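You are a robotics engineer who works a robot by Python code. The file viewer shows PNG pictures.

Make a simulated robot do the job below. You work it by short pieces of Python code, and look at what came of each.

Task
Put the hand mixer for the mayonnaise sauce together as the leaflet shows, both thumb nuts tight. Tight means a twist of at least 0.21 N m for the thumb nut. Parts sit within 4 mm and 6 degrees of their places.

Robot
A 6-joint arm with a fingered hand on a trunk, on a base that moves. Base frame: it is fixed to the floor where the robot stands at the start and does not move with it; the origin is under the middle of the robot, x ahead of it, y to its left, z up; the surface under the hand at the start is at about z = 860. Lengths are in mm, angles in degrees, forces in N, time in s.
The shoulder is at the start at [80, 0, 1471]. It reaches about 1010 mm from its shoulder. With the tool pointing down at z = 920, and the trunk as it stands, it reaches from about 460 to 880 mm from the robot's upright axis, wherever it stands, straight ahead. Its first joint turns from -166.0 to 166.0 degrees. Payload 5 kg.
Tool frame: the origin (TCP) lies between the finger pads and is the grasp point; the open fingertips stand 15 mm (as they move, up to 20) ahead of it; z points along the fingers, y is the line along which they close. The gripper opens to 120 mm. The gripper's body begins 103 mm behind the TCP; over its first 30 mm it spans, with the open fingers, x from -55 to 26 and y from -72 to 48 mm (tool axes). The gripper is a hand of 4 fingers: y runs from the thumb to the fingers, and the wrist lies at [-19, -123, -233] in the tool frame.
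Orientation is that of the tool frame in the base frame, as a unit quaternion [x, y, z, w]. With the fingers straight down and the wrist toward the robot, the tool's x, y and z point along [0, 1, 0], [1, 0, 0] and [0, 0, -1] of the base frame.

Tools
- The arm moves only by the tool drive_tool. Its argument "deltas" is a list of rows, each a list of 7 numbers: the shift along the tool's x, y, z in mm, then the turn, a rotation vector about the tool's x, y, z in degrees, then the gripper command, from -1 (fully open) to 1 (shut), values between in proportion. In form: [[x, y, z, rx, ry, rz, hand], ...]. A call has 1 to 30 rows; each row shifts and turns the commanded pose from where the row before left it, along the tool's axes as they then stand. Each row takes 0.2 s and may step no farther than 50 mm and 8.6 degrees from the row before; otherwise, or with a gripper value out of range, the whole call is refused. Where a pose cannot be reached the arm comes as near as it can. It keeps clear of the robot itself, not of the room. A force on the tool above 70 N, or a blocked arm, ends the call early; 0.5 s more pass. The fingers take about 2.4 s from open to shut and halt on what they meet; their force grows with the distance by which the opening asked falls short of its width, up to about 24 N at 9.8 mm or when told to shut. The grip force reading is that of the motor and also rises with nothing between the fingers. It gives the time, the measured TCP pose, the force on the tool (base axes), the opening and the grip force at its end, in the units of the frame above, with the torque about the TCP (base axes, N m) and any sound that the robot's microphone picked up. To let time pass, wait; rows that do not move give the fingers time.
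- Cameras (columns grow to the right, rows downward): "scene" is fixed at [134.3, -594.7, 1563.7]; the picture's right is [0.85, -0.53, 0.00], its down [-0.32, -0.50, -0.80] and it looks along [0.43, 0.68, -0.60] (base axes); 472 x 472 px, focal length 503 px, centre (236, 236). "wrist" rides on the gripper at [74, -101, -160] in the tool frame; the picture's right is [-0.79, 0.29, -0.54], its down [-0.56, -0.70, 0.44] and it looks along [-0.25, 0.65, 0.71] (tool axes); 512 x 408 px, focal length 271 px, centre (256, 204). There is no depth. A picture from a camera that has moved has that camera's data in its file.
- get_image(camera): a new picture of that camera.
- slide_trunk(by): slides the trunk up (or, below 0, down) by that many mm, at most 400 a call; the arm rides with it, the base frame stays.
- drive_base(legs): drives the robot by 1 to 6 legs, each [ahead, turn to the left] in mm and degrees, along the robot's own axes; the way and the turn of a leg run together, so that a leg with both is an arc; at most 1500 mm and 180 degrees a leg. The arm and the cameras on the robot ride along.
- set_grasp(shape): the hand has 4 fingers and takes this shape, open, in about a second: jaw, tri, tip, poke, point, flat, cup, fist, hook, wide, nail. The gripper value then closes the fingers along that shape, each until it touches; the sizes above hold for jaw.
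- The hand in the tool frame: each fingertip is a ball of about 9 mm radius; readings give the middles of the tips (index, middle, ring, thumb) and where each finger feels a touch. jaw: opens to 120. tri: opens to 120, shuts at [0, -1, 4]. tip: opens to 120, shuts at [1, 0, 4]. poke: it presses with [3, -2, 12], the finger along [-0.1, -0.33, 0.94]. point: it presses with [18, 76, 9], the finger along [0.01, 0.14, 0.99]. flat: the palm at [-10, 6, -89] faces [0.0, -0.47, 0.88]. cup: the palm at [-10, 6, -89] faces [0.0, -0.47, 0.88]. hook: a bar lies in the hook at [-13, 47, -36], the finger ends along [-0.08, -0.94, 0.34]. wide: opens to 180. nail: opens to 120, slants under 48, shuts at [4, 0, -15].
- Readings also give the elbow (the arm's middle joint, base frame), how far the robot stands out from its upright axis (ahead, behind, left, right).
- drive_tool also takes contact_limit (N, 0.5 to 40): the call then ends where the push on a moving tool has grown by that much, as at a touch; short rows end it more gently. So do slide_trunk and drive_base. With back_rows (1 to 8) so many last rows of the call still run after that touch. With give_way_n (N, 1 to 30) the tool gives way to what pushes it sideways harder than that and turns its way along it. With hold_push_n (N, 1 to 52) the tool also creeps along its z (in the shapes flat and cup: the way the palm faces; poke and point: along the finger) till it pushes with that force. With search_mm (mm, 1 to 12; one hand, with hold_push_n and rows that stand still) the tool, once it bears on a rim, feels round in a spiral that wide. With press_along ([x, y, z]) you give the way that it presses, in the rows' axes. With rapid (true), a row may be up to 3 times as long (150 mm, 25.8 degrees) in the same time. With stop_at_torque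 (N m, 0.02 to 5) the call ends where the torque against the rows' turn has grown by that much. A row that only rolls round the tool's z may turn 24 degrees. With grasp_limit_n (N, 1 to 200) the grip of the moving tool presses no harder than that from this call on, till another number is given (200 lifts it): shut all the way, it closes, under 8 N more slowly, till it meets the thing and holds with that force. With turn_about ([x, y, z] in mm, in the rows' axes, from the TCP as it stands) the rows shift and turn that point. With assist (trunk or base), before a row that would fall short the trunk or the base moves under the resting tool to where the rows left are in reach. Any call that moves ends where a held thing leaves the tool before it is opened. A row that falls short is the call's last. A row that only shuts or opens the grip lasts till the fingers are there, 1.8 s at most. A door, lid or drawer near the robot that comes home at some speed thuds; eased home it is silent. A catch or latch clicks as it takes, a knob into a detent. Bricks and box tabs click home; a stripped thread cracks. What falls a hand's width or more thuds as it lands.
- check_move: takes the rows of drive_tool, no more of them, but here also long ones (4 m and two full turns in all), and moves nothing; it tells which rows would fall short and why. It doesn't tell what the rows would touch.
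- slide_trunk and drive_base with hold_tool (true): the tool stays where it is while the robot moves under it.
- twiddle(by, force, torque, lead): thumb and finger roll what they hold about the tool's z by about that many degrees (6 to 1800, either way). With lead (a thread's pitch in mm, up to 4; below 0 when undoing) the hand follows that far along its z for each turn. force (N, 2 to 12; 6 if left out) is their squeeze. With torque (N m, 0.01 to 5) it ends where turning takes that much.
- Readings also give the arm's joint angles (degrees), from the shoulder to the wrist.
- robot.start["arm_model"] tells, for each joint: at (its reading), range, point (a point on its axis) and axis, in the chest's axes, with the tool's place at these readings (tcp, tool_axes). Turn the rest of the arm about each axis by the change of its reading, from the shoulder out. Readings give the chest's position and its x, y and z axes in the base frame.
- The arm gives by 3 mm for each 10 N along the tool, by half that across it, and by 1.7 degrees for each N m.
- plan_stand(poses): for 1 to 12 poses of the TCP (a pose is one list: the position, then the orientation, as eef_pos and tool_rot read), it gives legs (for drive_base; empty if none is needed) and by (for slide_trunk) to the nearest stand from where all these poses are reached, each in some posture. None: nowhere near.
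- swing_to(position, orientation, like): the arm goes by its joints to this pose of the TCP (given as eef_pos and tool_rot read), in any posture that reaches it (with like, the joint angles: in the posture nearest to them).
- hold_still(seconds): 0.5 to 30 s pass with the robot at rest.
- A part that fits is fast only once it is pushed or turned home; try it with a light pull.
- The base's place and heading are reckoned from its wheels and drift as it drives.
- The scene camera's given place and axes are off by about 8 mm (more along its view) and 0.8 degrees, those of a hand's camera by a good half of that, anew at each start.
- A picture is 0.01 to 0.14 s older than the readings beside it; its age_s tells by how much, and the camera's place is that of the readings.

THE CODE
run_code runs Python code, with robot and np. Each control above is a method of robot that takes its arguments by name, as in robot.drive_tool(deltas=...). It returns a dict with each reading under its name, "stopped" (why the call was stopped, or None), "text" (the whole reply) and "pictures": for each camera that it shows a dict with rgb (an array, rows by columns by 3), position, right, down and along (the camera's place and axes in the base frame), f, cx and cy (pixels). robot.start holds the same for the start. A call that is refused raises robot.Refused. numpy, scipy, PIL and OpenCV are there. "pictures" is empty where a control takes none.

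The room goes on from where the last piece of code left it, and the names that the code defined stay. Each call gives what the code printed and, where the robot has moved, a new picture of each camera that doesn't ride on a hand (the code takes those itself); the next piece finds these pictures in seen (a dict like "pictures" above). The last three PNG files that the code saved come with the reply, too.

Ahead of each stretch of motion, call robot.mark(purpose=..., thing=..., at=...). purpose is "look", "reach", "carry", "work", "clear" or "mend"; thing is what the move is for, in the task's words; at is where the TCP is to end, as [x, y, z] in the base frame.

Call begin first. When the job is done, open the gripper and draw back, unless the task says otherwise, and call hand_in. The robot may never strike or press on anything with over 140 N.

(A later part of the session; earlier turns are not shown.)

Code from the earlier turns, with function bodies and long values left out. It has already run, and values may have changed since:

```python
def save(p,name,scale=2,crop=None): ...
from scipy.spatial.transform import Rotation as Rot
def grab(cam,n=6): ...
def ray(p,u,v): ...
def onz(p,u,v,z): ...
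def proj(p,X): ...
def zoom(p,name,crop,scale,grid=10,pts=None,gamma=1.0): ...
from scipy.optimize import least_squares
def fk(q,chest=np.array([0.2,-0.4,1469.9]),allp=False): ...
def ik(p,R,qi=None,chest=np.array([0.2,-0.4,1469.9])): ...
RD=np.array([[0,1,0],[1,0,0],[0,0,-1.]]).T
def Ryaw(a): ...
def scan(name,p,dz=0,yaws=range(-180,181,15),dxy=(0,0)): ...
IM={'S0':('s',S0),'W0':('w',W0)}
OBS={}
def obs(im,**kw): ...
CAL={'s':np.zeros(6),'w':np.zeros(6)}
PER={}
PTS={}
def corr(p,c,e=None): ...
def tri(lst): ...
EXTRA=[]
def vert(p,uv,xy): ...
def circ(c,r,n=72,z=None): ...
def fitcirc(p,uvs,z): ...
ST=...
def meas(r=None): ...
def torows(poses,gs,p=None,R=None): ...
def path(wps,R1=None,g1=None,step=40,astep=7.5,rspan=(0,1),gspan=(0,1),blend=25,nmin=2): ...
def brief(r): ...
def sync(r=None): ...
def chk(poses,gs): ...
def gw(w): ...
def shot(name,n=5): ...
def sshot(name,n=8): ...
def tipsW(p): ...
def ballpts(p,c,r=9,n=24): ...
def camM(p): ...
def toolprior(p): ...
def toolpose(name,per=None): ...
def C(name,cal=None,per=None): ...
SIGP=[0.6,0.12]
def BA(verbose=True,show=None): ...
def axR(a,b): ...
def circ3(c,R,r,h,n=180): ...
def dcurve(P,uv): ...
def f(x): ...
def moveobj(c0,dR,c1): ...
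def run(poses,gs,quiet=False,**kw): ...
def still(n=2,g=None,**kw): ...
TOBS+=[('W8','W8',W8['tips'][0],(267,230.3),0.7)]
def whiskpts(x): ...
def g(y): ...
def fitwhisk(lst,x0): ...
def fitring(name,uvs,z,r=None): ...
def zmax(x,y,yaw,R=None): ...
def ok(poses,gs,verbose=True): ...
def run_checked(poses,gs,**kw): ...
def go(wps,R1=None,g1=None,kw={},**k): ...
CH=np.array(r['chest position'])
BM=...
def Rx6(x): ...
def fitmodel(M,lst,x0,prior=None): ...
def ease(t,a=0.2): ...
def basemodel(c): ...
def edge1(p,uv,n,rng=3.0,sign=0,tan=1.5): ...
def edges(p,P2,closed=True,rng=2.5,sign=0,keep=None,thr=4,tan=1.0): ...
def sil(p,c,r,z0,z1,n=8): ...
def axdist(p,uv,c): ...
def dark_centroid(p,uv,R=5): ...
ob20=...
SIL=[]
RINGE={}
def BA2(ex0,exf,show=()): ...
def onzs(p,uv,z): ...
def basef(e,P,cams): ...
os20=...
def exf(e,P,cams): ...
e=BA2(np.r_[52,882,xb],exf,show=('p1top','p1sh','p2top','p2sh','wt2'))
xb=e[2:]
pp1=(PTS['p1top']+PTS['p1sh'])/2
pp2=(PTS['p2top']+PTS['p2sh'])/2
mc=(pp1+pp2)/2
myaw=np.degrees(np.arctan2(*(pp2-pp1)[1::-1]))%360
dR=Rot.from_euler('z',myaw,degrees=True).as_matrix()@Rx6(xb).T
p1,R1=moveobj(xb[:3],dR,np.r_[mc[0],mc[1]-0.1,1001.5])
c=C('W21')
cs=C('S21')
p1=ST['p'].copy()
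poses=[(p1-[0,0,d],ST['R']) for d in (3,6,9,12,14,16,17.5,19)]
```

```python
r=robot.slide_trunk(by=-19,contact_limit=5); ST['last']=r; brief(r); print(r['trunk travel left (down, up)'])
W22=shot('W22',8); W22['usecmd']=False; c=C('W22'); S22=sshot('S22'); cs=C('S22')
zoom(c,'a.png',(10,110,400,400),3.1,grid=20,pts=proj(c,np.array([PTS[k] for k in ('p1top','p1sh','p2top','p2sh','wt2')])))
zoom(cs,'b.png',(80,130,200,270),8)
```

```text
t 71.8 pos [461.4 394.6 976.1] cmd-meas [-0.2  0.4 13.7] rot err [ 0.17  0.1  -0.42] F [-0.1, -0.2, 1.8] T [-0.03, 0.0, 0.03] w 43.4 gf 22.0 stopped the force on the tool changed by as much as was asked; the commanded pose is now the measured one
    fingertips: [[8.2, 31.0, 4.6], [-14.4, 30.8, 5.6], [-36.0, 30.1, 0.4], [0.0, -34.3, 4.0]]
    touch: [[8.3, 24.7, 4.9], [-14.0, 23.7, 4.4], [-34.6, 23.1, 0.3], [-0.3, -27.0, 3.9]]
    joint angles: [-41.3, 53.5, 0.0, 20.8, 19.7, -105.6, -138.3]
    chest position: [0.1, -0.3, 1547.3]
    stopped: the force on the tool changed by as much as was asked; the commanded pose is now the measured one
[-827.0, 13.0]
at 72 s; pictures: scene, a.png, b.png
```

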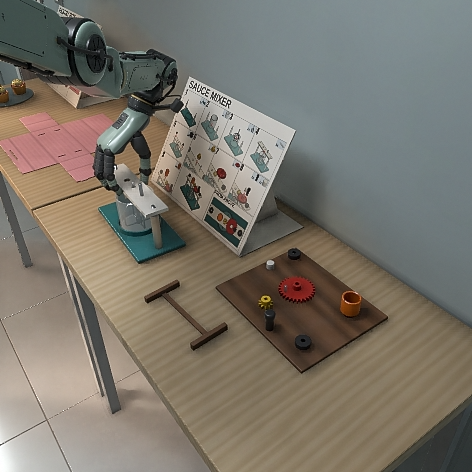

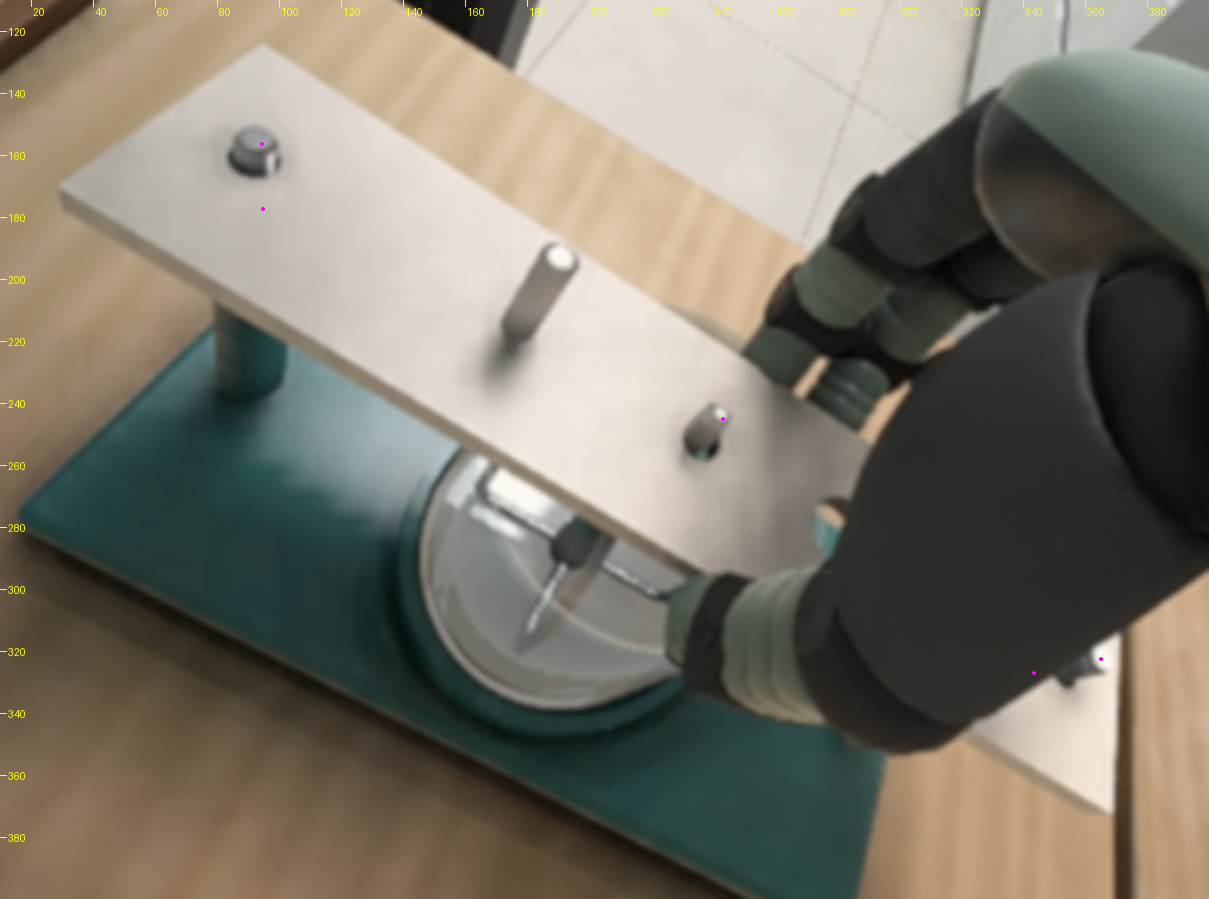

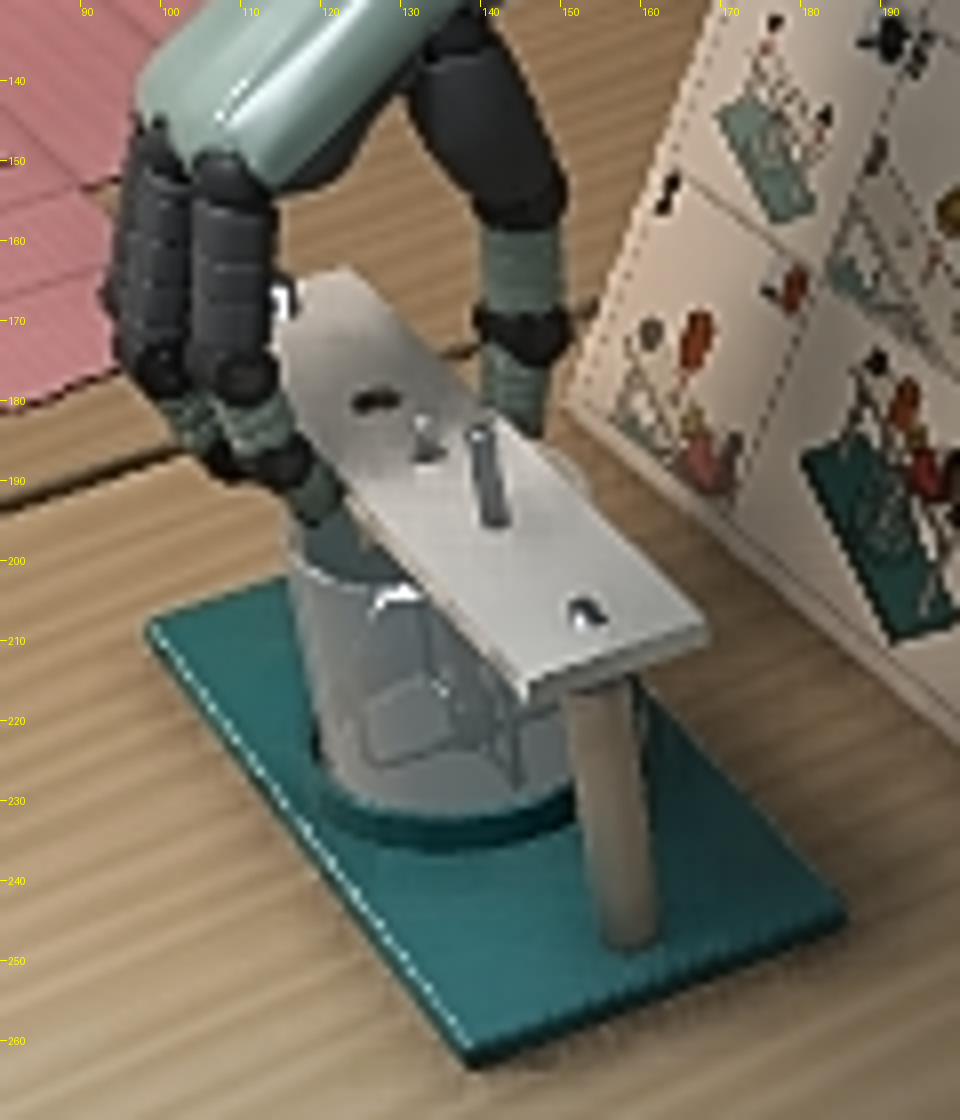

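```python
sync()
zoom(c,'a.png',(215,228,265,272),20)
zoom(c,'b.png',(20,110,125,190),10)
zoom(C('W21'),'c.png',(215,228,265,272),20)
```

```text
at 72 s; pictures: a.png, b.png, c.png
```

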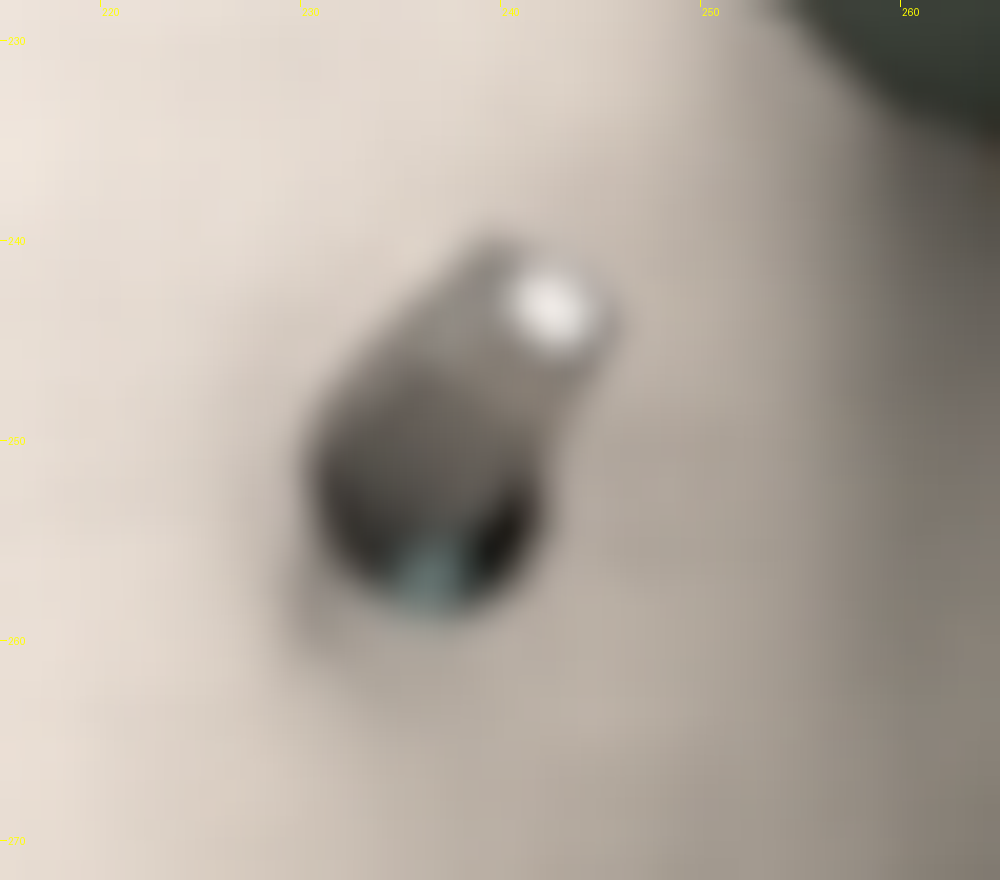

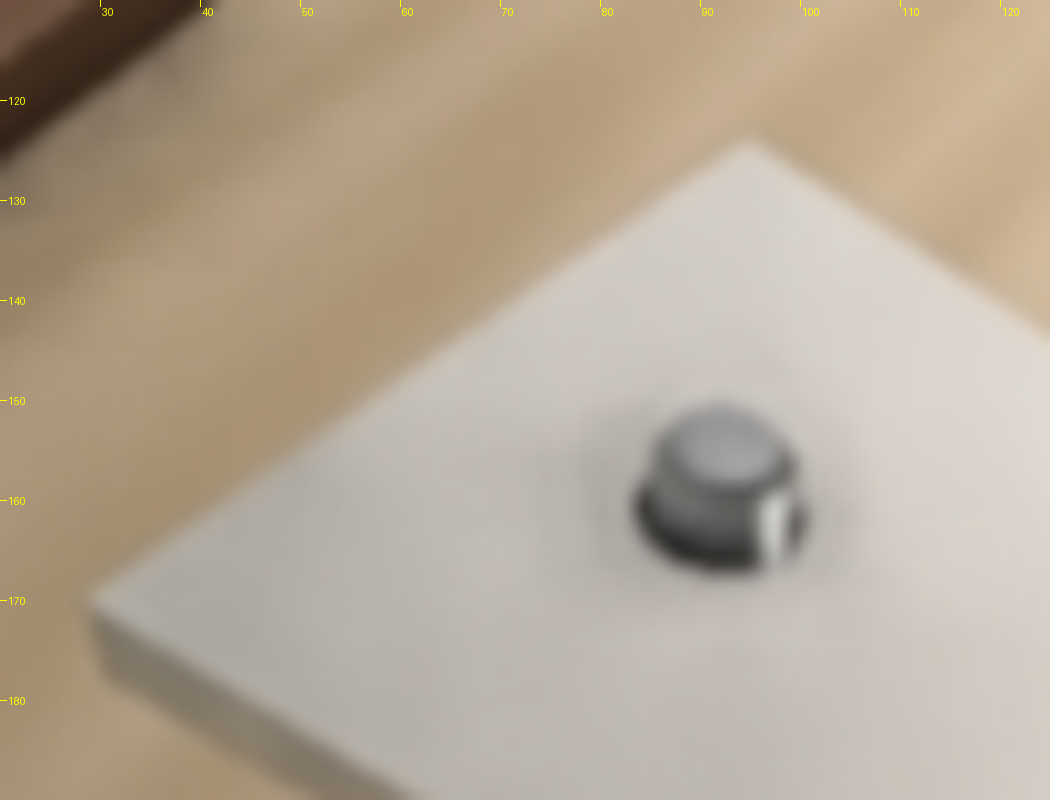

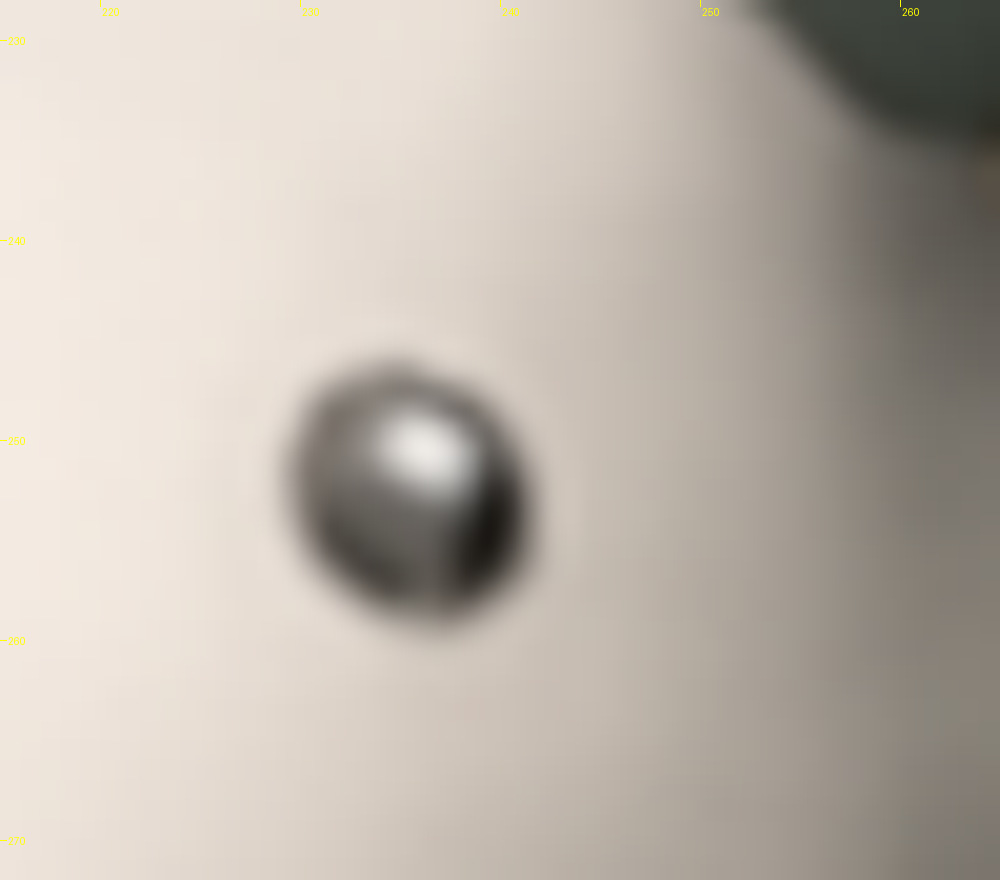

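```python
xb=fitmodel(BM,[('W22',{'h1':(92,161.3),'mid':(236.3,252.3),'pin':(190.5,193),'C':(95,123.7),'D':(28.8,170),'B':(369.3,372.3)})],np.r_[mc[:2],977,0,0,myaw])
Rx=Rx6(xb); c=C('W22')
for k in ('h1','mid','h2'): print(k,(xb[:3]+Rx@np.array(BM[k],float)).round(2))
for z in (984,985,986): print('stud',onz(c,92.6,155,z).round(2))
for z in (987,988,989): print('whisk',onz(c,242,243.5,z).round(2))
print(toolpose('W22')[0], c['position'])
```

```text
fit [461.84 376.6  976.6   -1.41   0.17 269.5 ] res [ 0.5  0.4 -0.2 -0.7  0.2 -0.2  0.2 -0.2 -0.5  0.3 -0.1  0.3] sd [0.15 0.14 0.25 0.14 0.45 0.09]
h1 [460.87 266.64 979.31]
mid [461.84 376.6  976.6 ]
h2 [462.8  486.57 973.89]
stud [459.52 265.63 984.  ]
stud [460.15 266.1  985.  ]
stud [460.78 266.57 986.  ]
whisk [460.16 375.68 987.  ]
whisk [460.79 375.44 988.  ]
whisk [461.43 375.2  989.  ]
[461.27417693 395.2527863  976.25083036] [ 558.29137711  339.1412865  1141.66137706]
at 72 s; pictures: none, as the robot has not moved
```

```python
tp,tR=toolpose('W22')
dR=axR(1.4,0)
c0=xb[:3]+(ST['p']-tp)
p1,R1=moveobj(c0,dR,c0+[-0.9,-1.1,0.8])
r=run_checked([(ST['p']+[0,0,0.8],ST['R']),(p1,R1),(p1,R1)],[1.0]*3,quiet=True)
r=robot.slide_trunk(by=-9,contact_limit=6); ST['last']=r; sync(); brief(r); print(r['trunk travel left (down, up)'])
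W23=shot('W23',8); W23['usecmd']=False; c=C('W23'); S23=sshot('S23'); cs=C('S23')
zoom(c,'a.png',(10,110,400,400),3.1,grid=20,pts=proj(c,np.array([PTS[k] for k in ('p1top','p1sh','p2top','p2sh','wt2')])))
zoom(cs,'b.png',(80,130,200,270),8)
```

```text
t 73.5 pos [460.  394.5 975.4] cmd-meas [0. 0. 0.] rot err [0. 0. 0.] F [0.3, -0.2, 1.3] T [0.06, 0.09, -0.02] w 43.6 gf 21.8 stopped the force on the tool changed by as much as was asked; the commanded pose is now the measured one
    fingertips: [[8.2, 31.0, 4.6], [-14.4, 30.8, 5.6], [-36.0, 30.1, 0.4], [0.0, -34.3, 4.0]]
    touch: [[8.0, 25.0, 5.1], [-13.5, 25.3, 6.6], [-35.4, 22.8, -0.5], [0.2, -27.1, 3.9]]
    joint angles: [-40.9, 49.8, 0.0, 29.0, 20.9, -109.2, -137.6]
    chest position: [-0.5, 0.3, 1545.1]
    stopped: the force on the tool changed by as much as was asked; the commanded pose is now the measured one
[-824.0, 16.0]
at 74 s; pictures: scene, a.png, b.png
```

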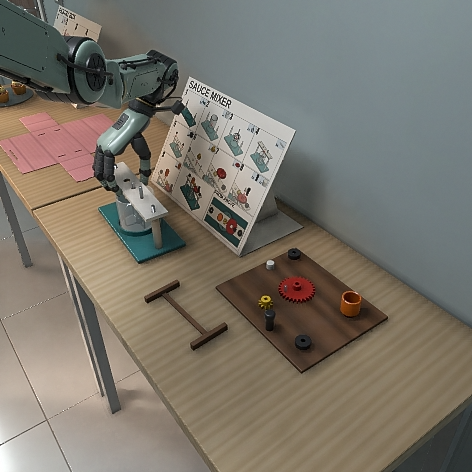

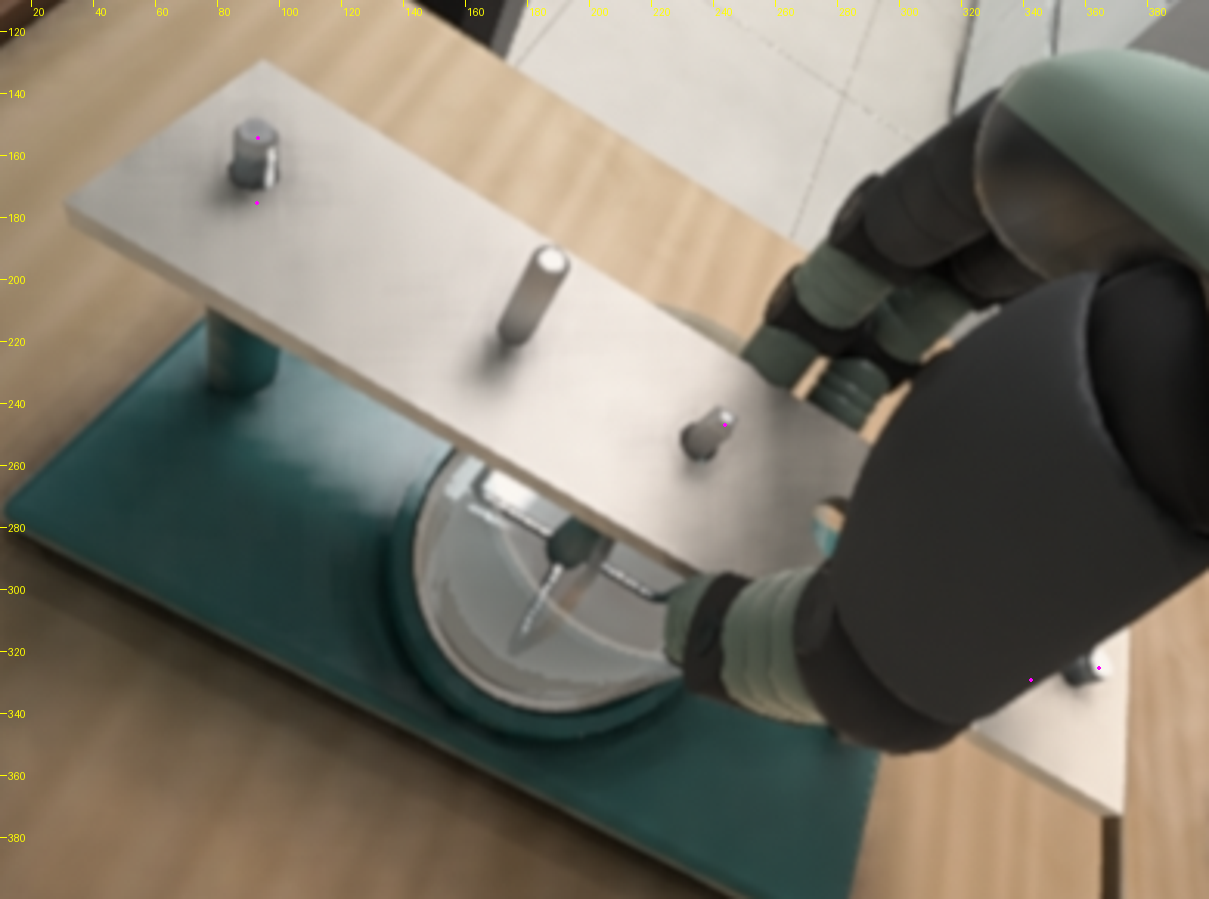

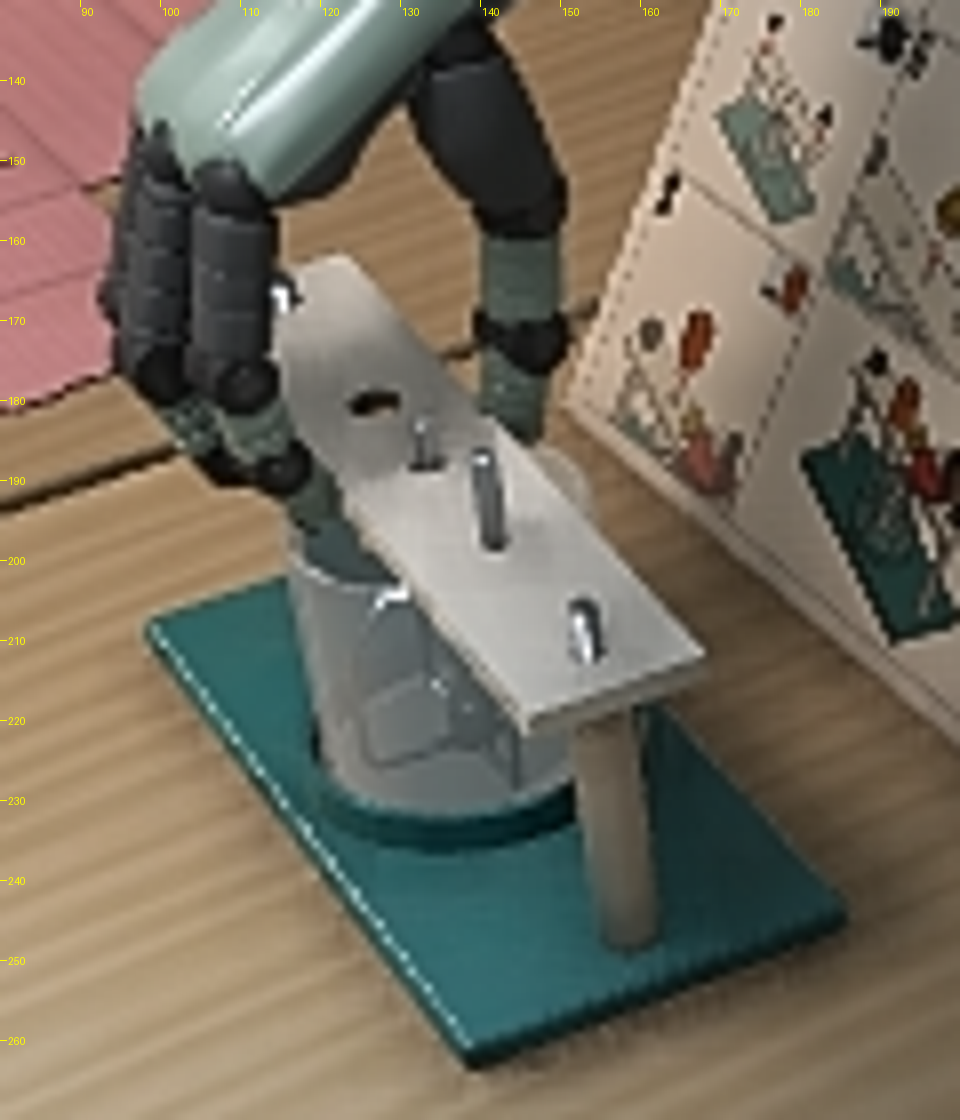

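```python
zoom(c,'a.png',(215,228,265,272),20)
zoom(c,'b.png',(20,110,125,190),10)
xb=fitmodel(BM,[('W23',{'h1':(91.7,165.5),'mid':(235.5,252.5),'pin':(188,194),'C':(95,129),'D':(30,175.5),'B':(372.3,373)})],np.r_[mc[:2],977,0,0,myaw])
Rx=Rx6(xb)
for k in ('h1','mid','h2'): print(k,(xb[:3]+Rx@np.array(BM[k],float)).round(2))
for z in (985,): print('stud',onz(c,92.4,153,z).round(2))
for z in (987,988,989): print('whisk',onz(c,243.5,245,z).round(2))
for k,uv,R in (('big',(126.7,180.3),5.5),): print(k,dark_centroid(S23,uv,R).round(2), proj(cs,xb[:3]+Rx@np.array(BM[k],float)))
print(tipsW(W23).round(1))
```

```text
fit [460.18 376.24 973.93   1.74   0.09 269.44] res [ 0.6  0.4 -0.2 -0.2 -0.   0.1  0.  -0.2 -0.4 -0.2  0.1 -0. ] sd [0.15 0.15 0.25 0.14 0.45 0.09]
h1 [459.11 266.3  970.6 ]
mid [460.18 376.24 973.93]
h2 [461.25 486.19 977.26]
stud [459.82 266.43 985.  ]
whisk [459.74 376.12 987.  ]
whisk [460.38 375.85 988.  ]
whisk [461.02 375.58 989.  ]
big [126.67 180.33] [126.67207961 180.81494866]
[[429.2 385.2 971.2]
 [428.9 407.7 968.6]
 [429.1 429.6 972.2]
 [494.3 395.  971.6]]
at 74 s; pictures: a.png, b.png
```

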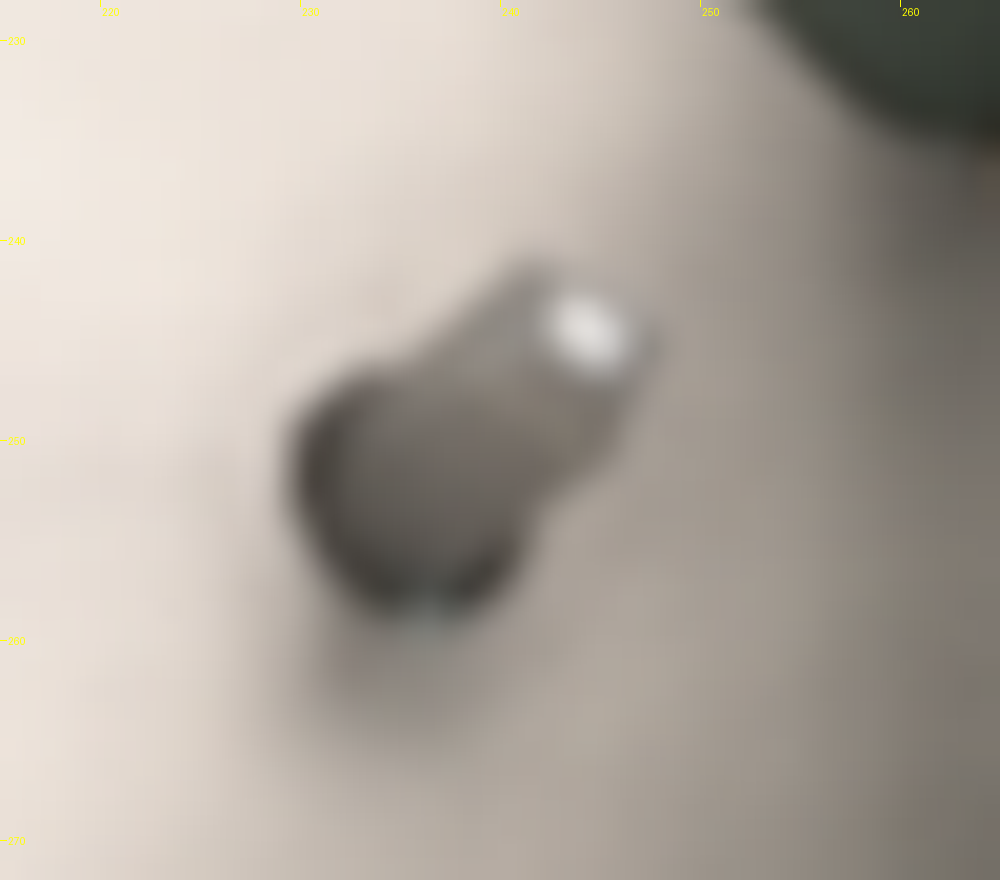

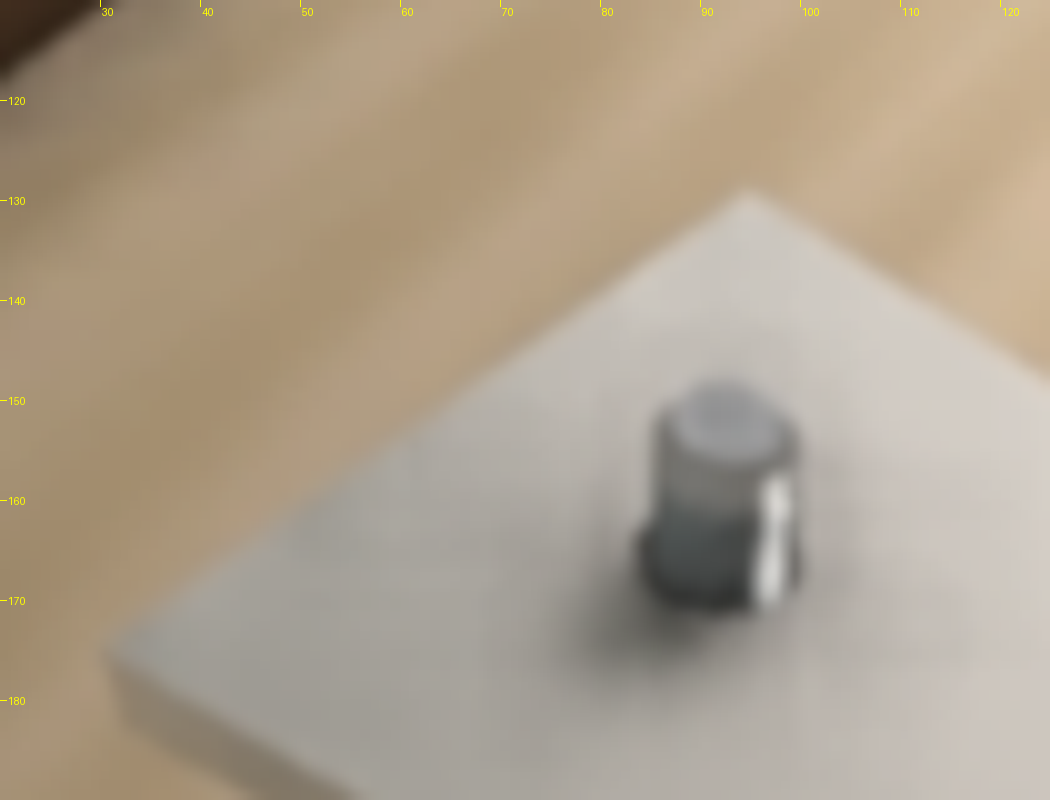

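```python
robot.mark(purpose='clear',thing='bridge',at=[460,394,1005])
p1=ST['p']+[0.5,0,1.8]
r=run_checked([(p1,ST['R']),(p1,ST['R'])],[1.0,gw(64)])
W24=shot('W24',8); W24['usecmd']=False; c=C('W24'); S24=sshot('S24'); cs=C('S24')
zoom(c,'a.png',(10,110,400,400),3.1,grid=20,pts=proj(c,np.array([PTS[k] for k in ('p1top','p1sh','p2top','p2sh','wt2')])))
zoom(cs,'b.png',(80,130,200,270),8)
```

```text
t 75.0 pos [460.7 393.8 976.3] cmd-meas [-0.2  0.7  0.9] rot err [-0.17  0.32 -0.01] F [-0.3, 0.0, 0.2] T [0.03, -0.01, 0.03] w 63.3 gf 0.1 stopped None
    fingertips: [[7.7, 40.2, 5.0], [-13.4, 41.2, 5.4], [-35.7, 41.2, 1.0], [0.6, -43.3, 4.6]]
    joint angles: [-40.9, 49.8, 0.0, 29.2, 20.8, -109.4, -137.5]
    joints allow a turn about the tool's z of: [250.0, -10.0]
    chest position: [-0.7, -0.1, 1545.0]
at 75 s; pictures: scene, a.png, b.png
```

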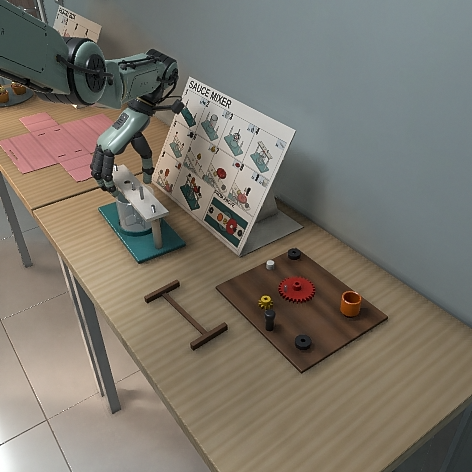

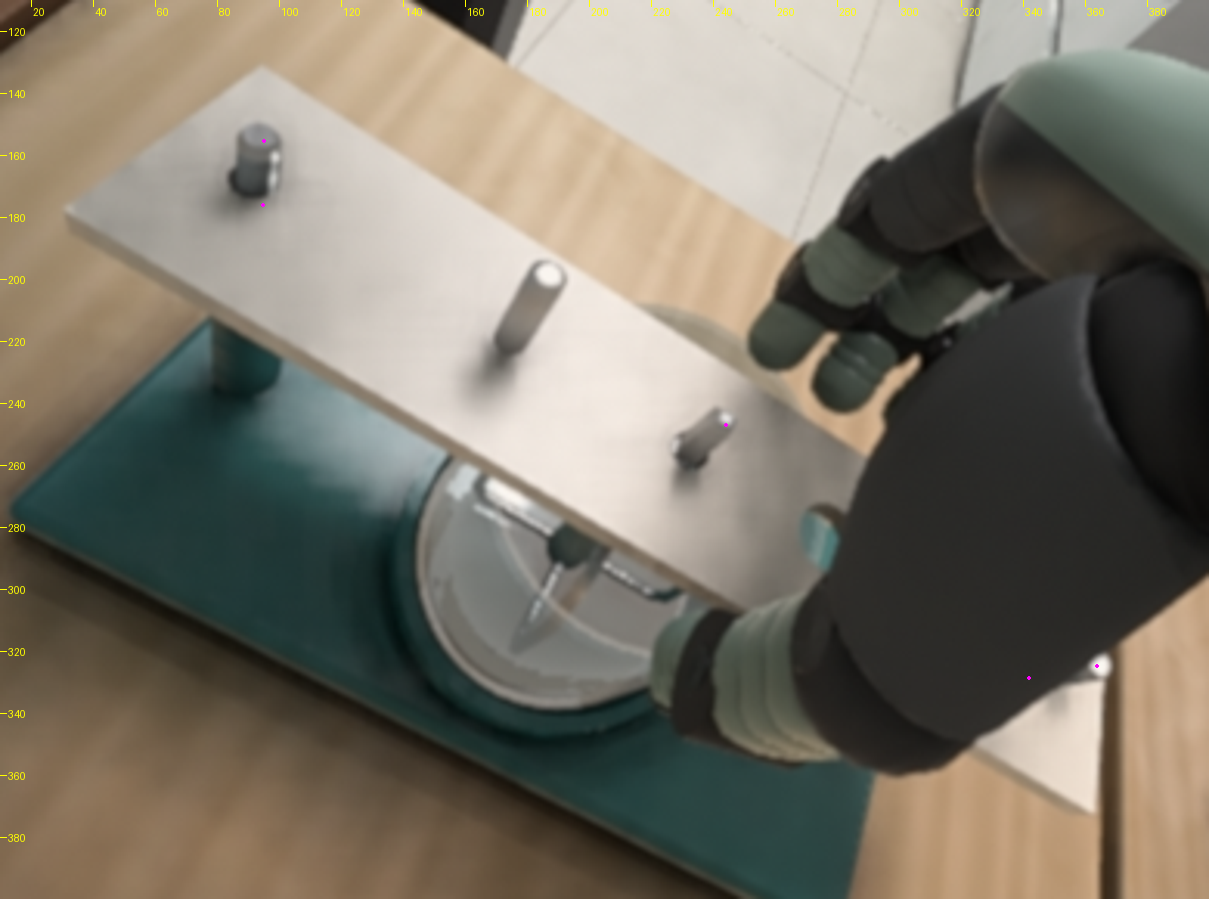

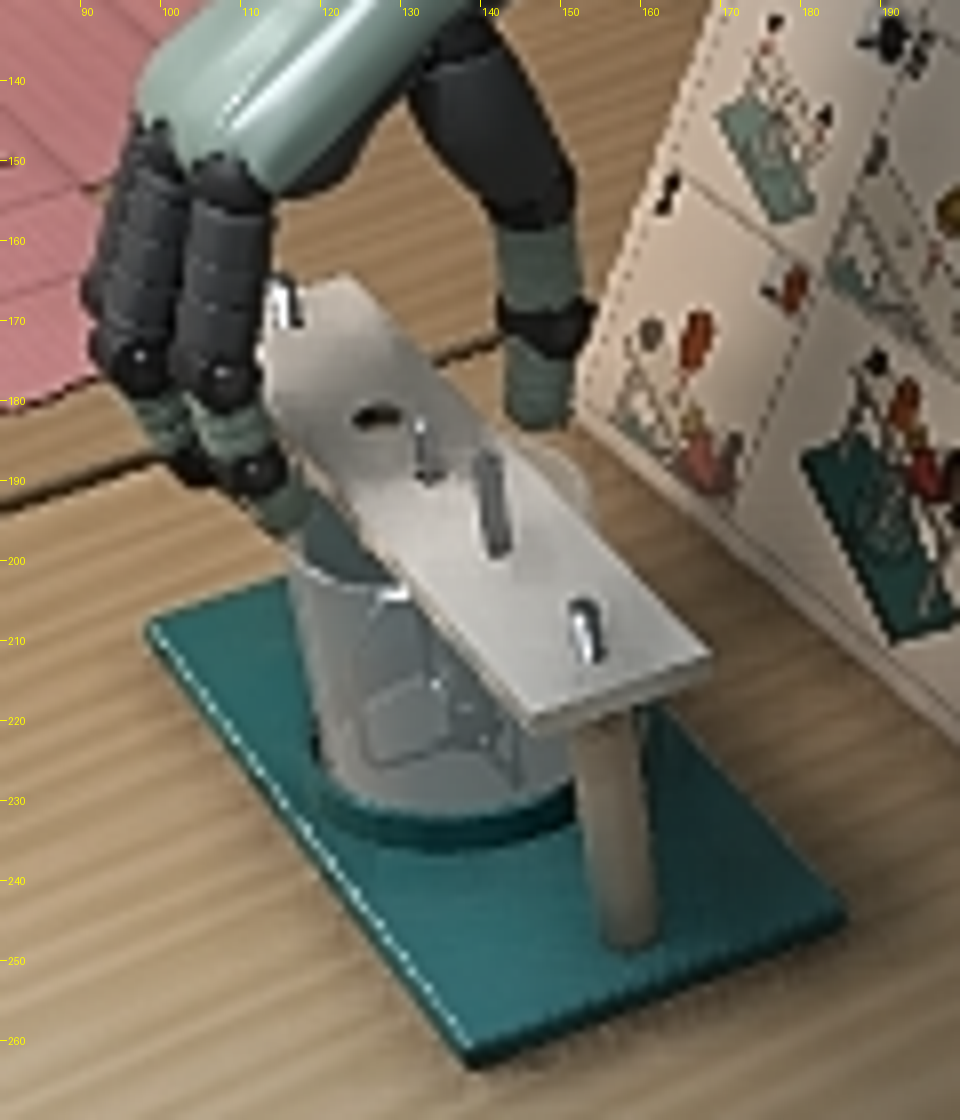

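```python
obs('W24',p2top=(93.4,154.3,0.6),p1top=(364.6,324.5,0.6),wt2=(243.3,245.4,0.7),bc3=(13,274.5,1.0))
r=BA(False)
xb=fitmodel(BM,[('W24',{'h1':(91.8,168.3),'mid':(232.3,255.3),'pin':(186.5,198.7),'C':(94.3,131),'D':(30.5,177),'B':(363.5,372.5)})],np.r_[mc[:2],972,0,0,myaw])
Rx=Rx6(xb)
for k in ('h1','mid','h2','pin','big'): print(k,(xb[:3]+Rx@np.array(BM[k],float)).round(2))
r=robot.slide_trunk(by=15); ST['last']=r; ST['p']=ST['p']+[0,0,15]; CH=np.array(r['chest position'])
n1=PTS['nut1']
robot.mark(purpose='reach',thing='thumb nut',at=[694,72,878])
n=30; e=ease(np.arange(1,n+1)/n,0.15); p0=ST['p']; R0=ST['R']
Rn=Ryaw(-10); rv2=Rot.from_matrix(Rn@Ryaw(90).T).as_rotvec(); rv1=Rot.from_matrix(Ryaw(90)@R0.T).as_rotvec()
ks=[0,0.07,0.16,0.3,0.5,0.75,1]
KP=np.array([p0,p0+[0,5,13],[462,402,1018],[470,385,1040],[505,290,1050],[575,130,1020],[660,70,960]])
from scipy.interpolate import PchipInterpolator
PP=PchipInterpolator(ks,KP,axis=0)
poses=[]
for x in e:
    a=np.clip((x-0.04)/0.96,0,1)*2
    poses.append((PP(x),Rot.from_rotvec(rv1*a).as_matrix()@R0 if a<1 else Rot.from_rotvec(rv2*(a-1)).as_matrix()@Ryaw(90)))
gs=[gw(70)]*n
rows=np.array(torows(poses,gs)); print(np.linalg.norm(rows[:,:3],axis=1).max(),np.linalg.norm(rows[:,3:6],axis=1).max())
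print([(p.round().tolist(),round(Rot.from_matrix(R@RD.T).as_euler('xyz',degrees=True)[2])) for p,R in poses])
print(ok(poses,gs))
```

```text
fit [460.67 376.05 968.88   0.45   0.05 269.43] res [ 0.2  0.  -0.2 -0.6  0.3 -0.4  0.4 -0.1 -0.5  0.7 -0.2  0.3] sd [0.15 0.15 0.26 0.15 0.47 0.09]
h1 [459.58 266.06 968.02]
mid [460.67 376.05 968.88]
h2 [461.76 486.04 969.74]
pin [460.23 328.12 998.31]
big [461.06 416.05 969.19]
31.427622885028487 8.169934640522921
[([460.0, 395.0, 993.0], -179), ([460.0, 396.0, 996.0], -179), ([460.0, 398.0, 1000.0], -179), ([460.0, 399.0, 1005.0], 176), ([461.0, 401.0, 1011.0], 168), ([462.0, 402.0, 1016.0], 161), ([463.0, 401.0, 1022.0], 154), ([465.0, 397.0, 1029.0], 146), ([467.0, 391.0, 1036.0], 139), ([470.0, 384.0, 1040.0], 131), ([475.0, 373.0, 1043.0], 124), ([481.0, 355.0, 1046.0], 116), ([488.0, 335.0, 1048.0], 109), ([497.0, 312.0, 1049.0], 101), ([505.0, 290.0, 1050.0], 94), ([514.0, 266.0, 1049.0], 86), ([524.0, 238.0, 1046.0], 78), ([535.0, 209.0, 1041.0], 70), ([546.0, 181.0, 1035.0], 61), ([558.0, 156.0, 1029.0], 53), ([570.0, 136.0, 1022.0], 45), ([583.0, 122.0, 1016.0], 37), ([595.0, 108.0, 1008.0], 29), ([608.0, 96.0, 1000.0], 21), ([621.0, 86.0, 990.0], 12), ([635.0, 78.0, 980.0], 5), ([646.0, 73.0, 971.0], -2), ([654.0, 71.0, 965.0], -6), ([658.0, 70.0, 961.0], -9), ([660.0, 70.0, 960.0], -10)]
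True
at 76 s; pictures: scene
```

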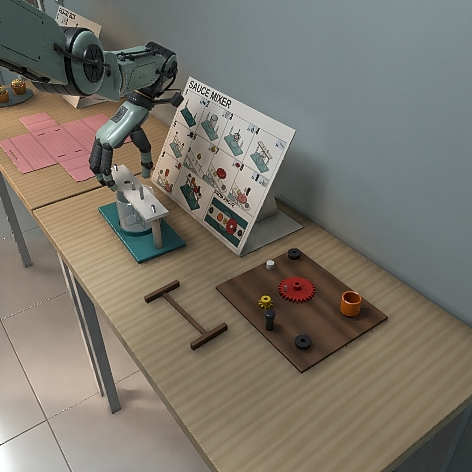

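```python
r=run_checked(poses,gs)
r=robot.set_grasp(shape='tip'); ST['last']=r; ST['g']=-1; brief(r)
W25=shot('W25',10); c=C('W25'); S25=sshot('S25'); cs=C('S25')
zoom(c,'a.png',(0,0,512,408),2.4,grid=20,pts=proj(c,np.array([PTS[k] for k in ('nut1','cap','ghub','gpin','pinion','hand','nut2','fun','tr1','lfBR')])))
u,v=proj(c,n1).astype(int); zoom(c,'b.png',(u-70,v-40,u+40,v+75),9,gamma=0.6)
zoom(cs,'c.png',(95,150,195,270),9)
```

```text
t 82.2 pos [659.6  70.5 958.7] cmd-meas [ 0.4 -0.5  1.3] rot err [-0.15  0.18 -0.18] F [0.7, 0.4, 0.0] T [-0.01, 0.03, -0.02] w 68.5 gf 0.1 stopped None
    fingertips: [[8.8, 43.3, 4.8], [-13.5, 44.7, 4.7], [-36.6, 43.7, 1.1], [-0.2, -45.1, 4.8]]
    joint angles: [-8.9, 11.5, 0.0, 88.9, -12.1, -65.2, 20.4]
    joints allow a turn about the tool's z of: [110.0, -120.0]
    chest position: [0.3, -0.2, 1559.1]
t 83.1 pos [660.5  71.4 958.9] cmd-meas [-0.5 -1.4  1.1] rot err [-0.22  0.26 -0.34] F [-0.3, -0.1, 0.8] T [-0.04, -0.01, -0.02] w 109.5 gf 0.0 stopped None
    fingertips: [[-0.2, 67.2, 3.0], [-12.0, -4.5, -50.0], [-33.1, -7.8, -62.4], [0.4, -68.9, 2.7]]
    joint angles: [-9.0, 11.6, 0.0, 88.8, -12.2, -65.1, 20.5]
    chest position: [0.2, -0.3, 1559.1]
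at 96 s; pictures: scene, a.png, b.png, c.png
```

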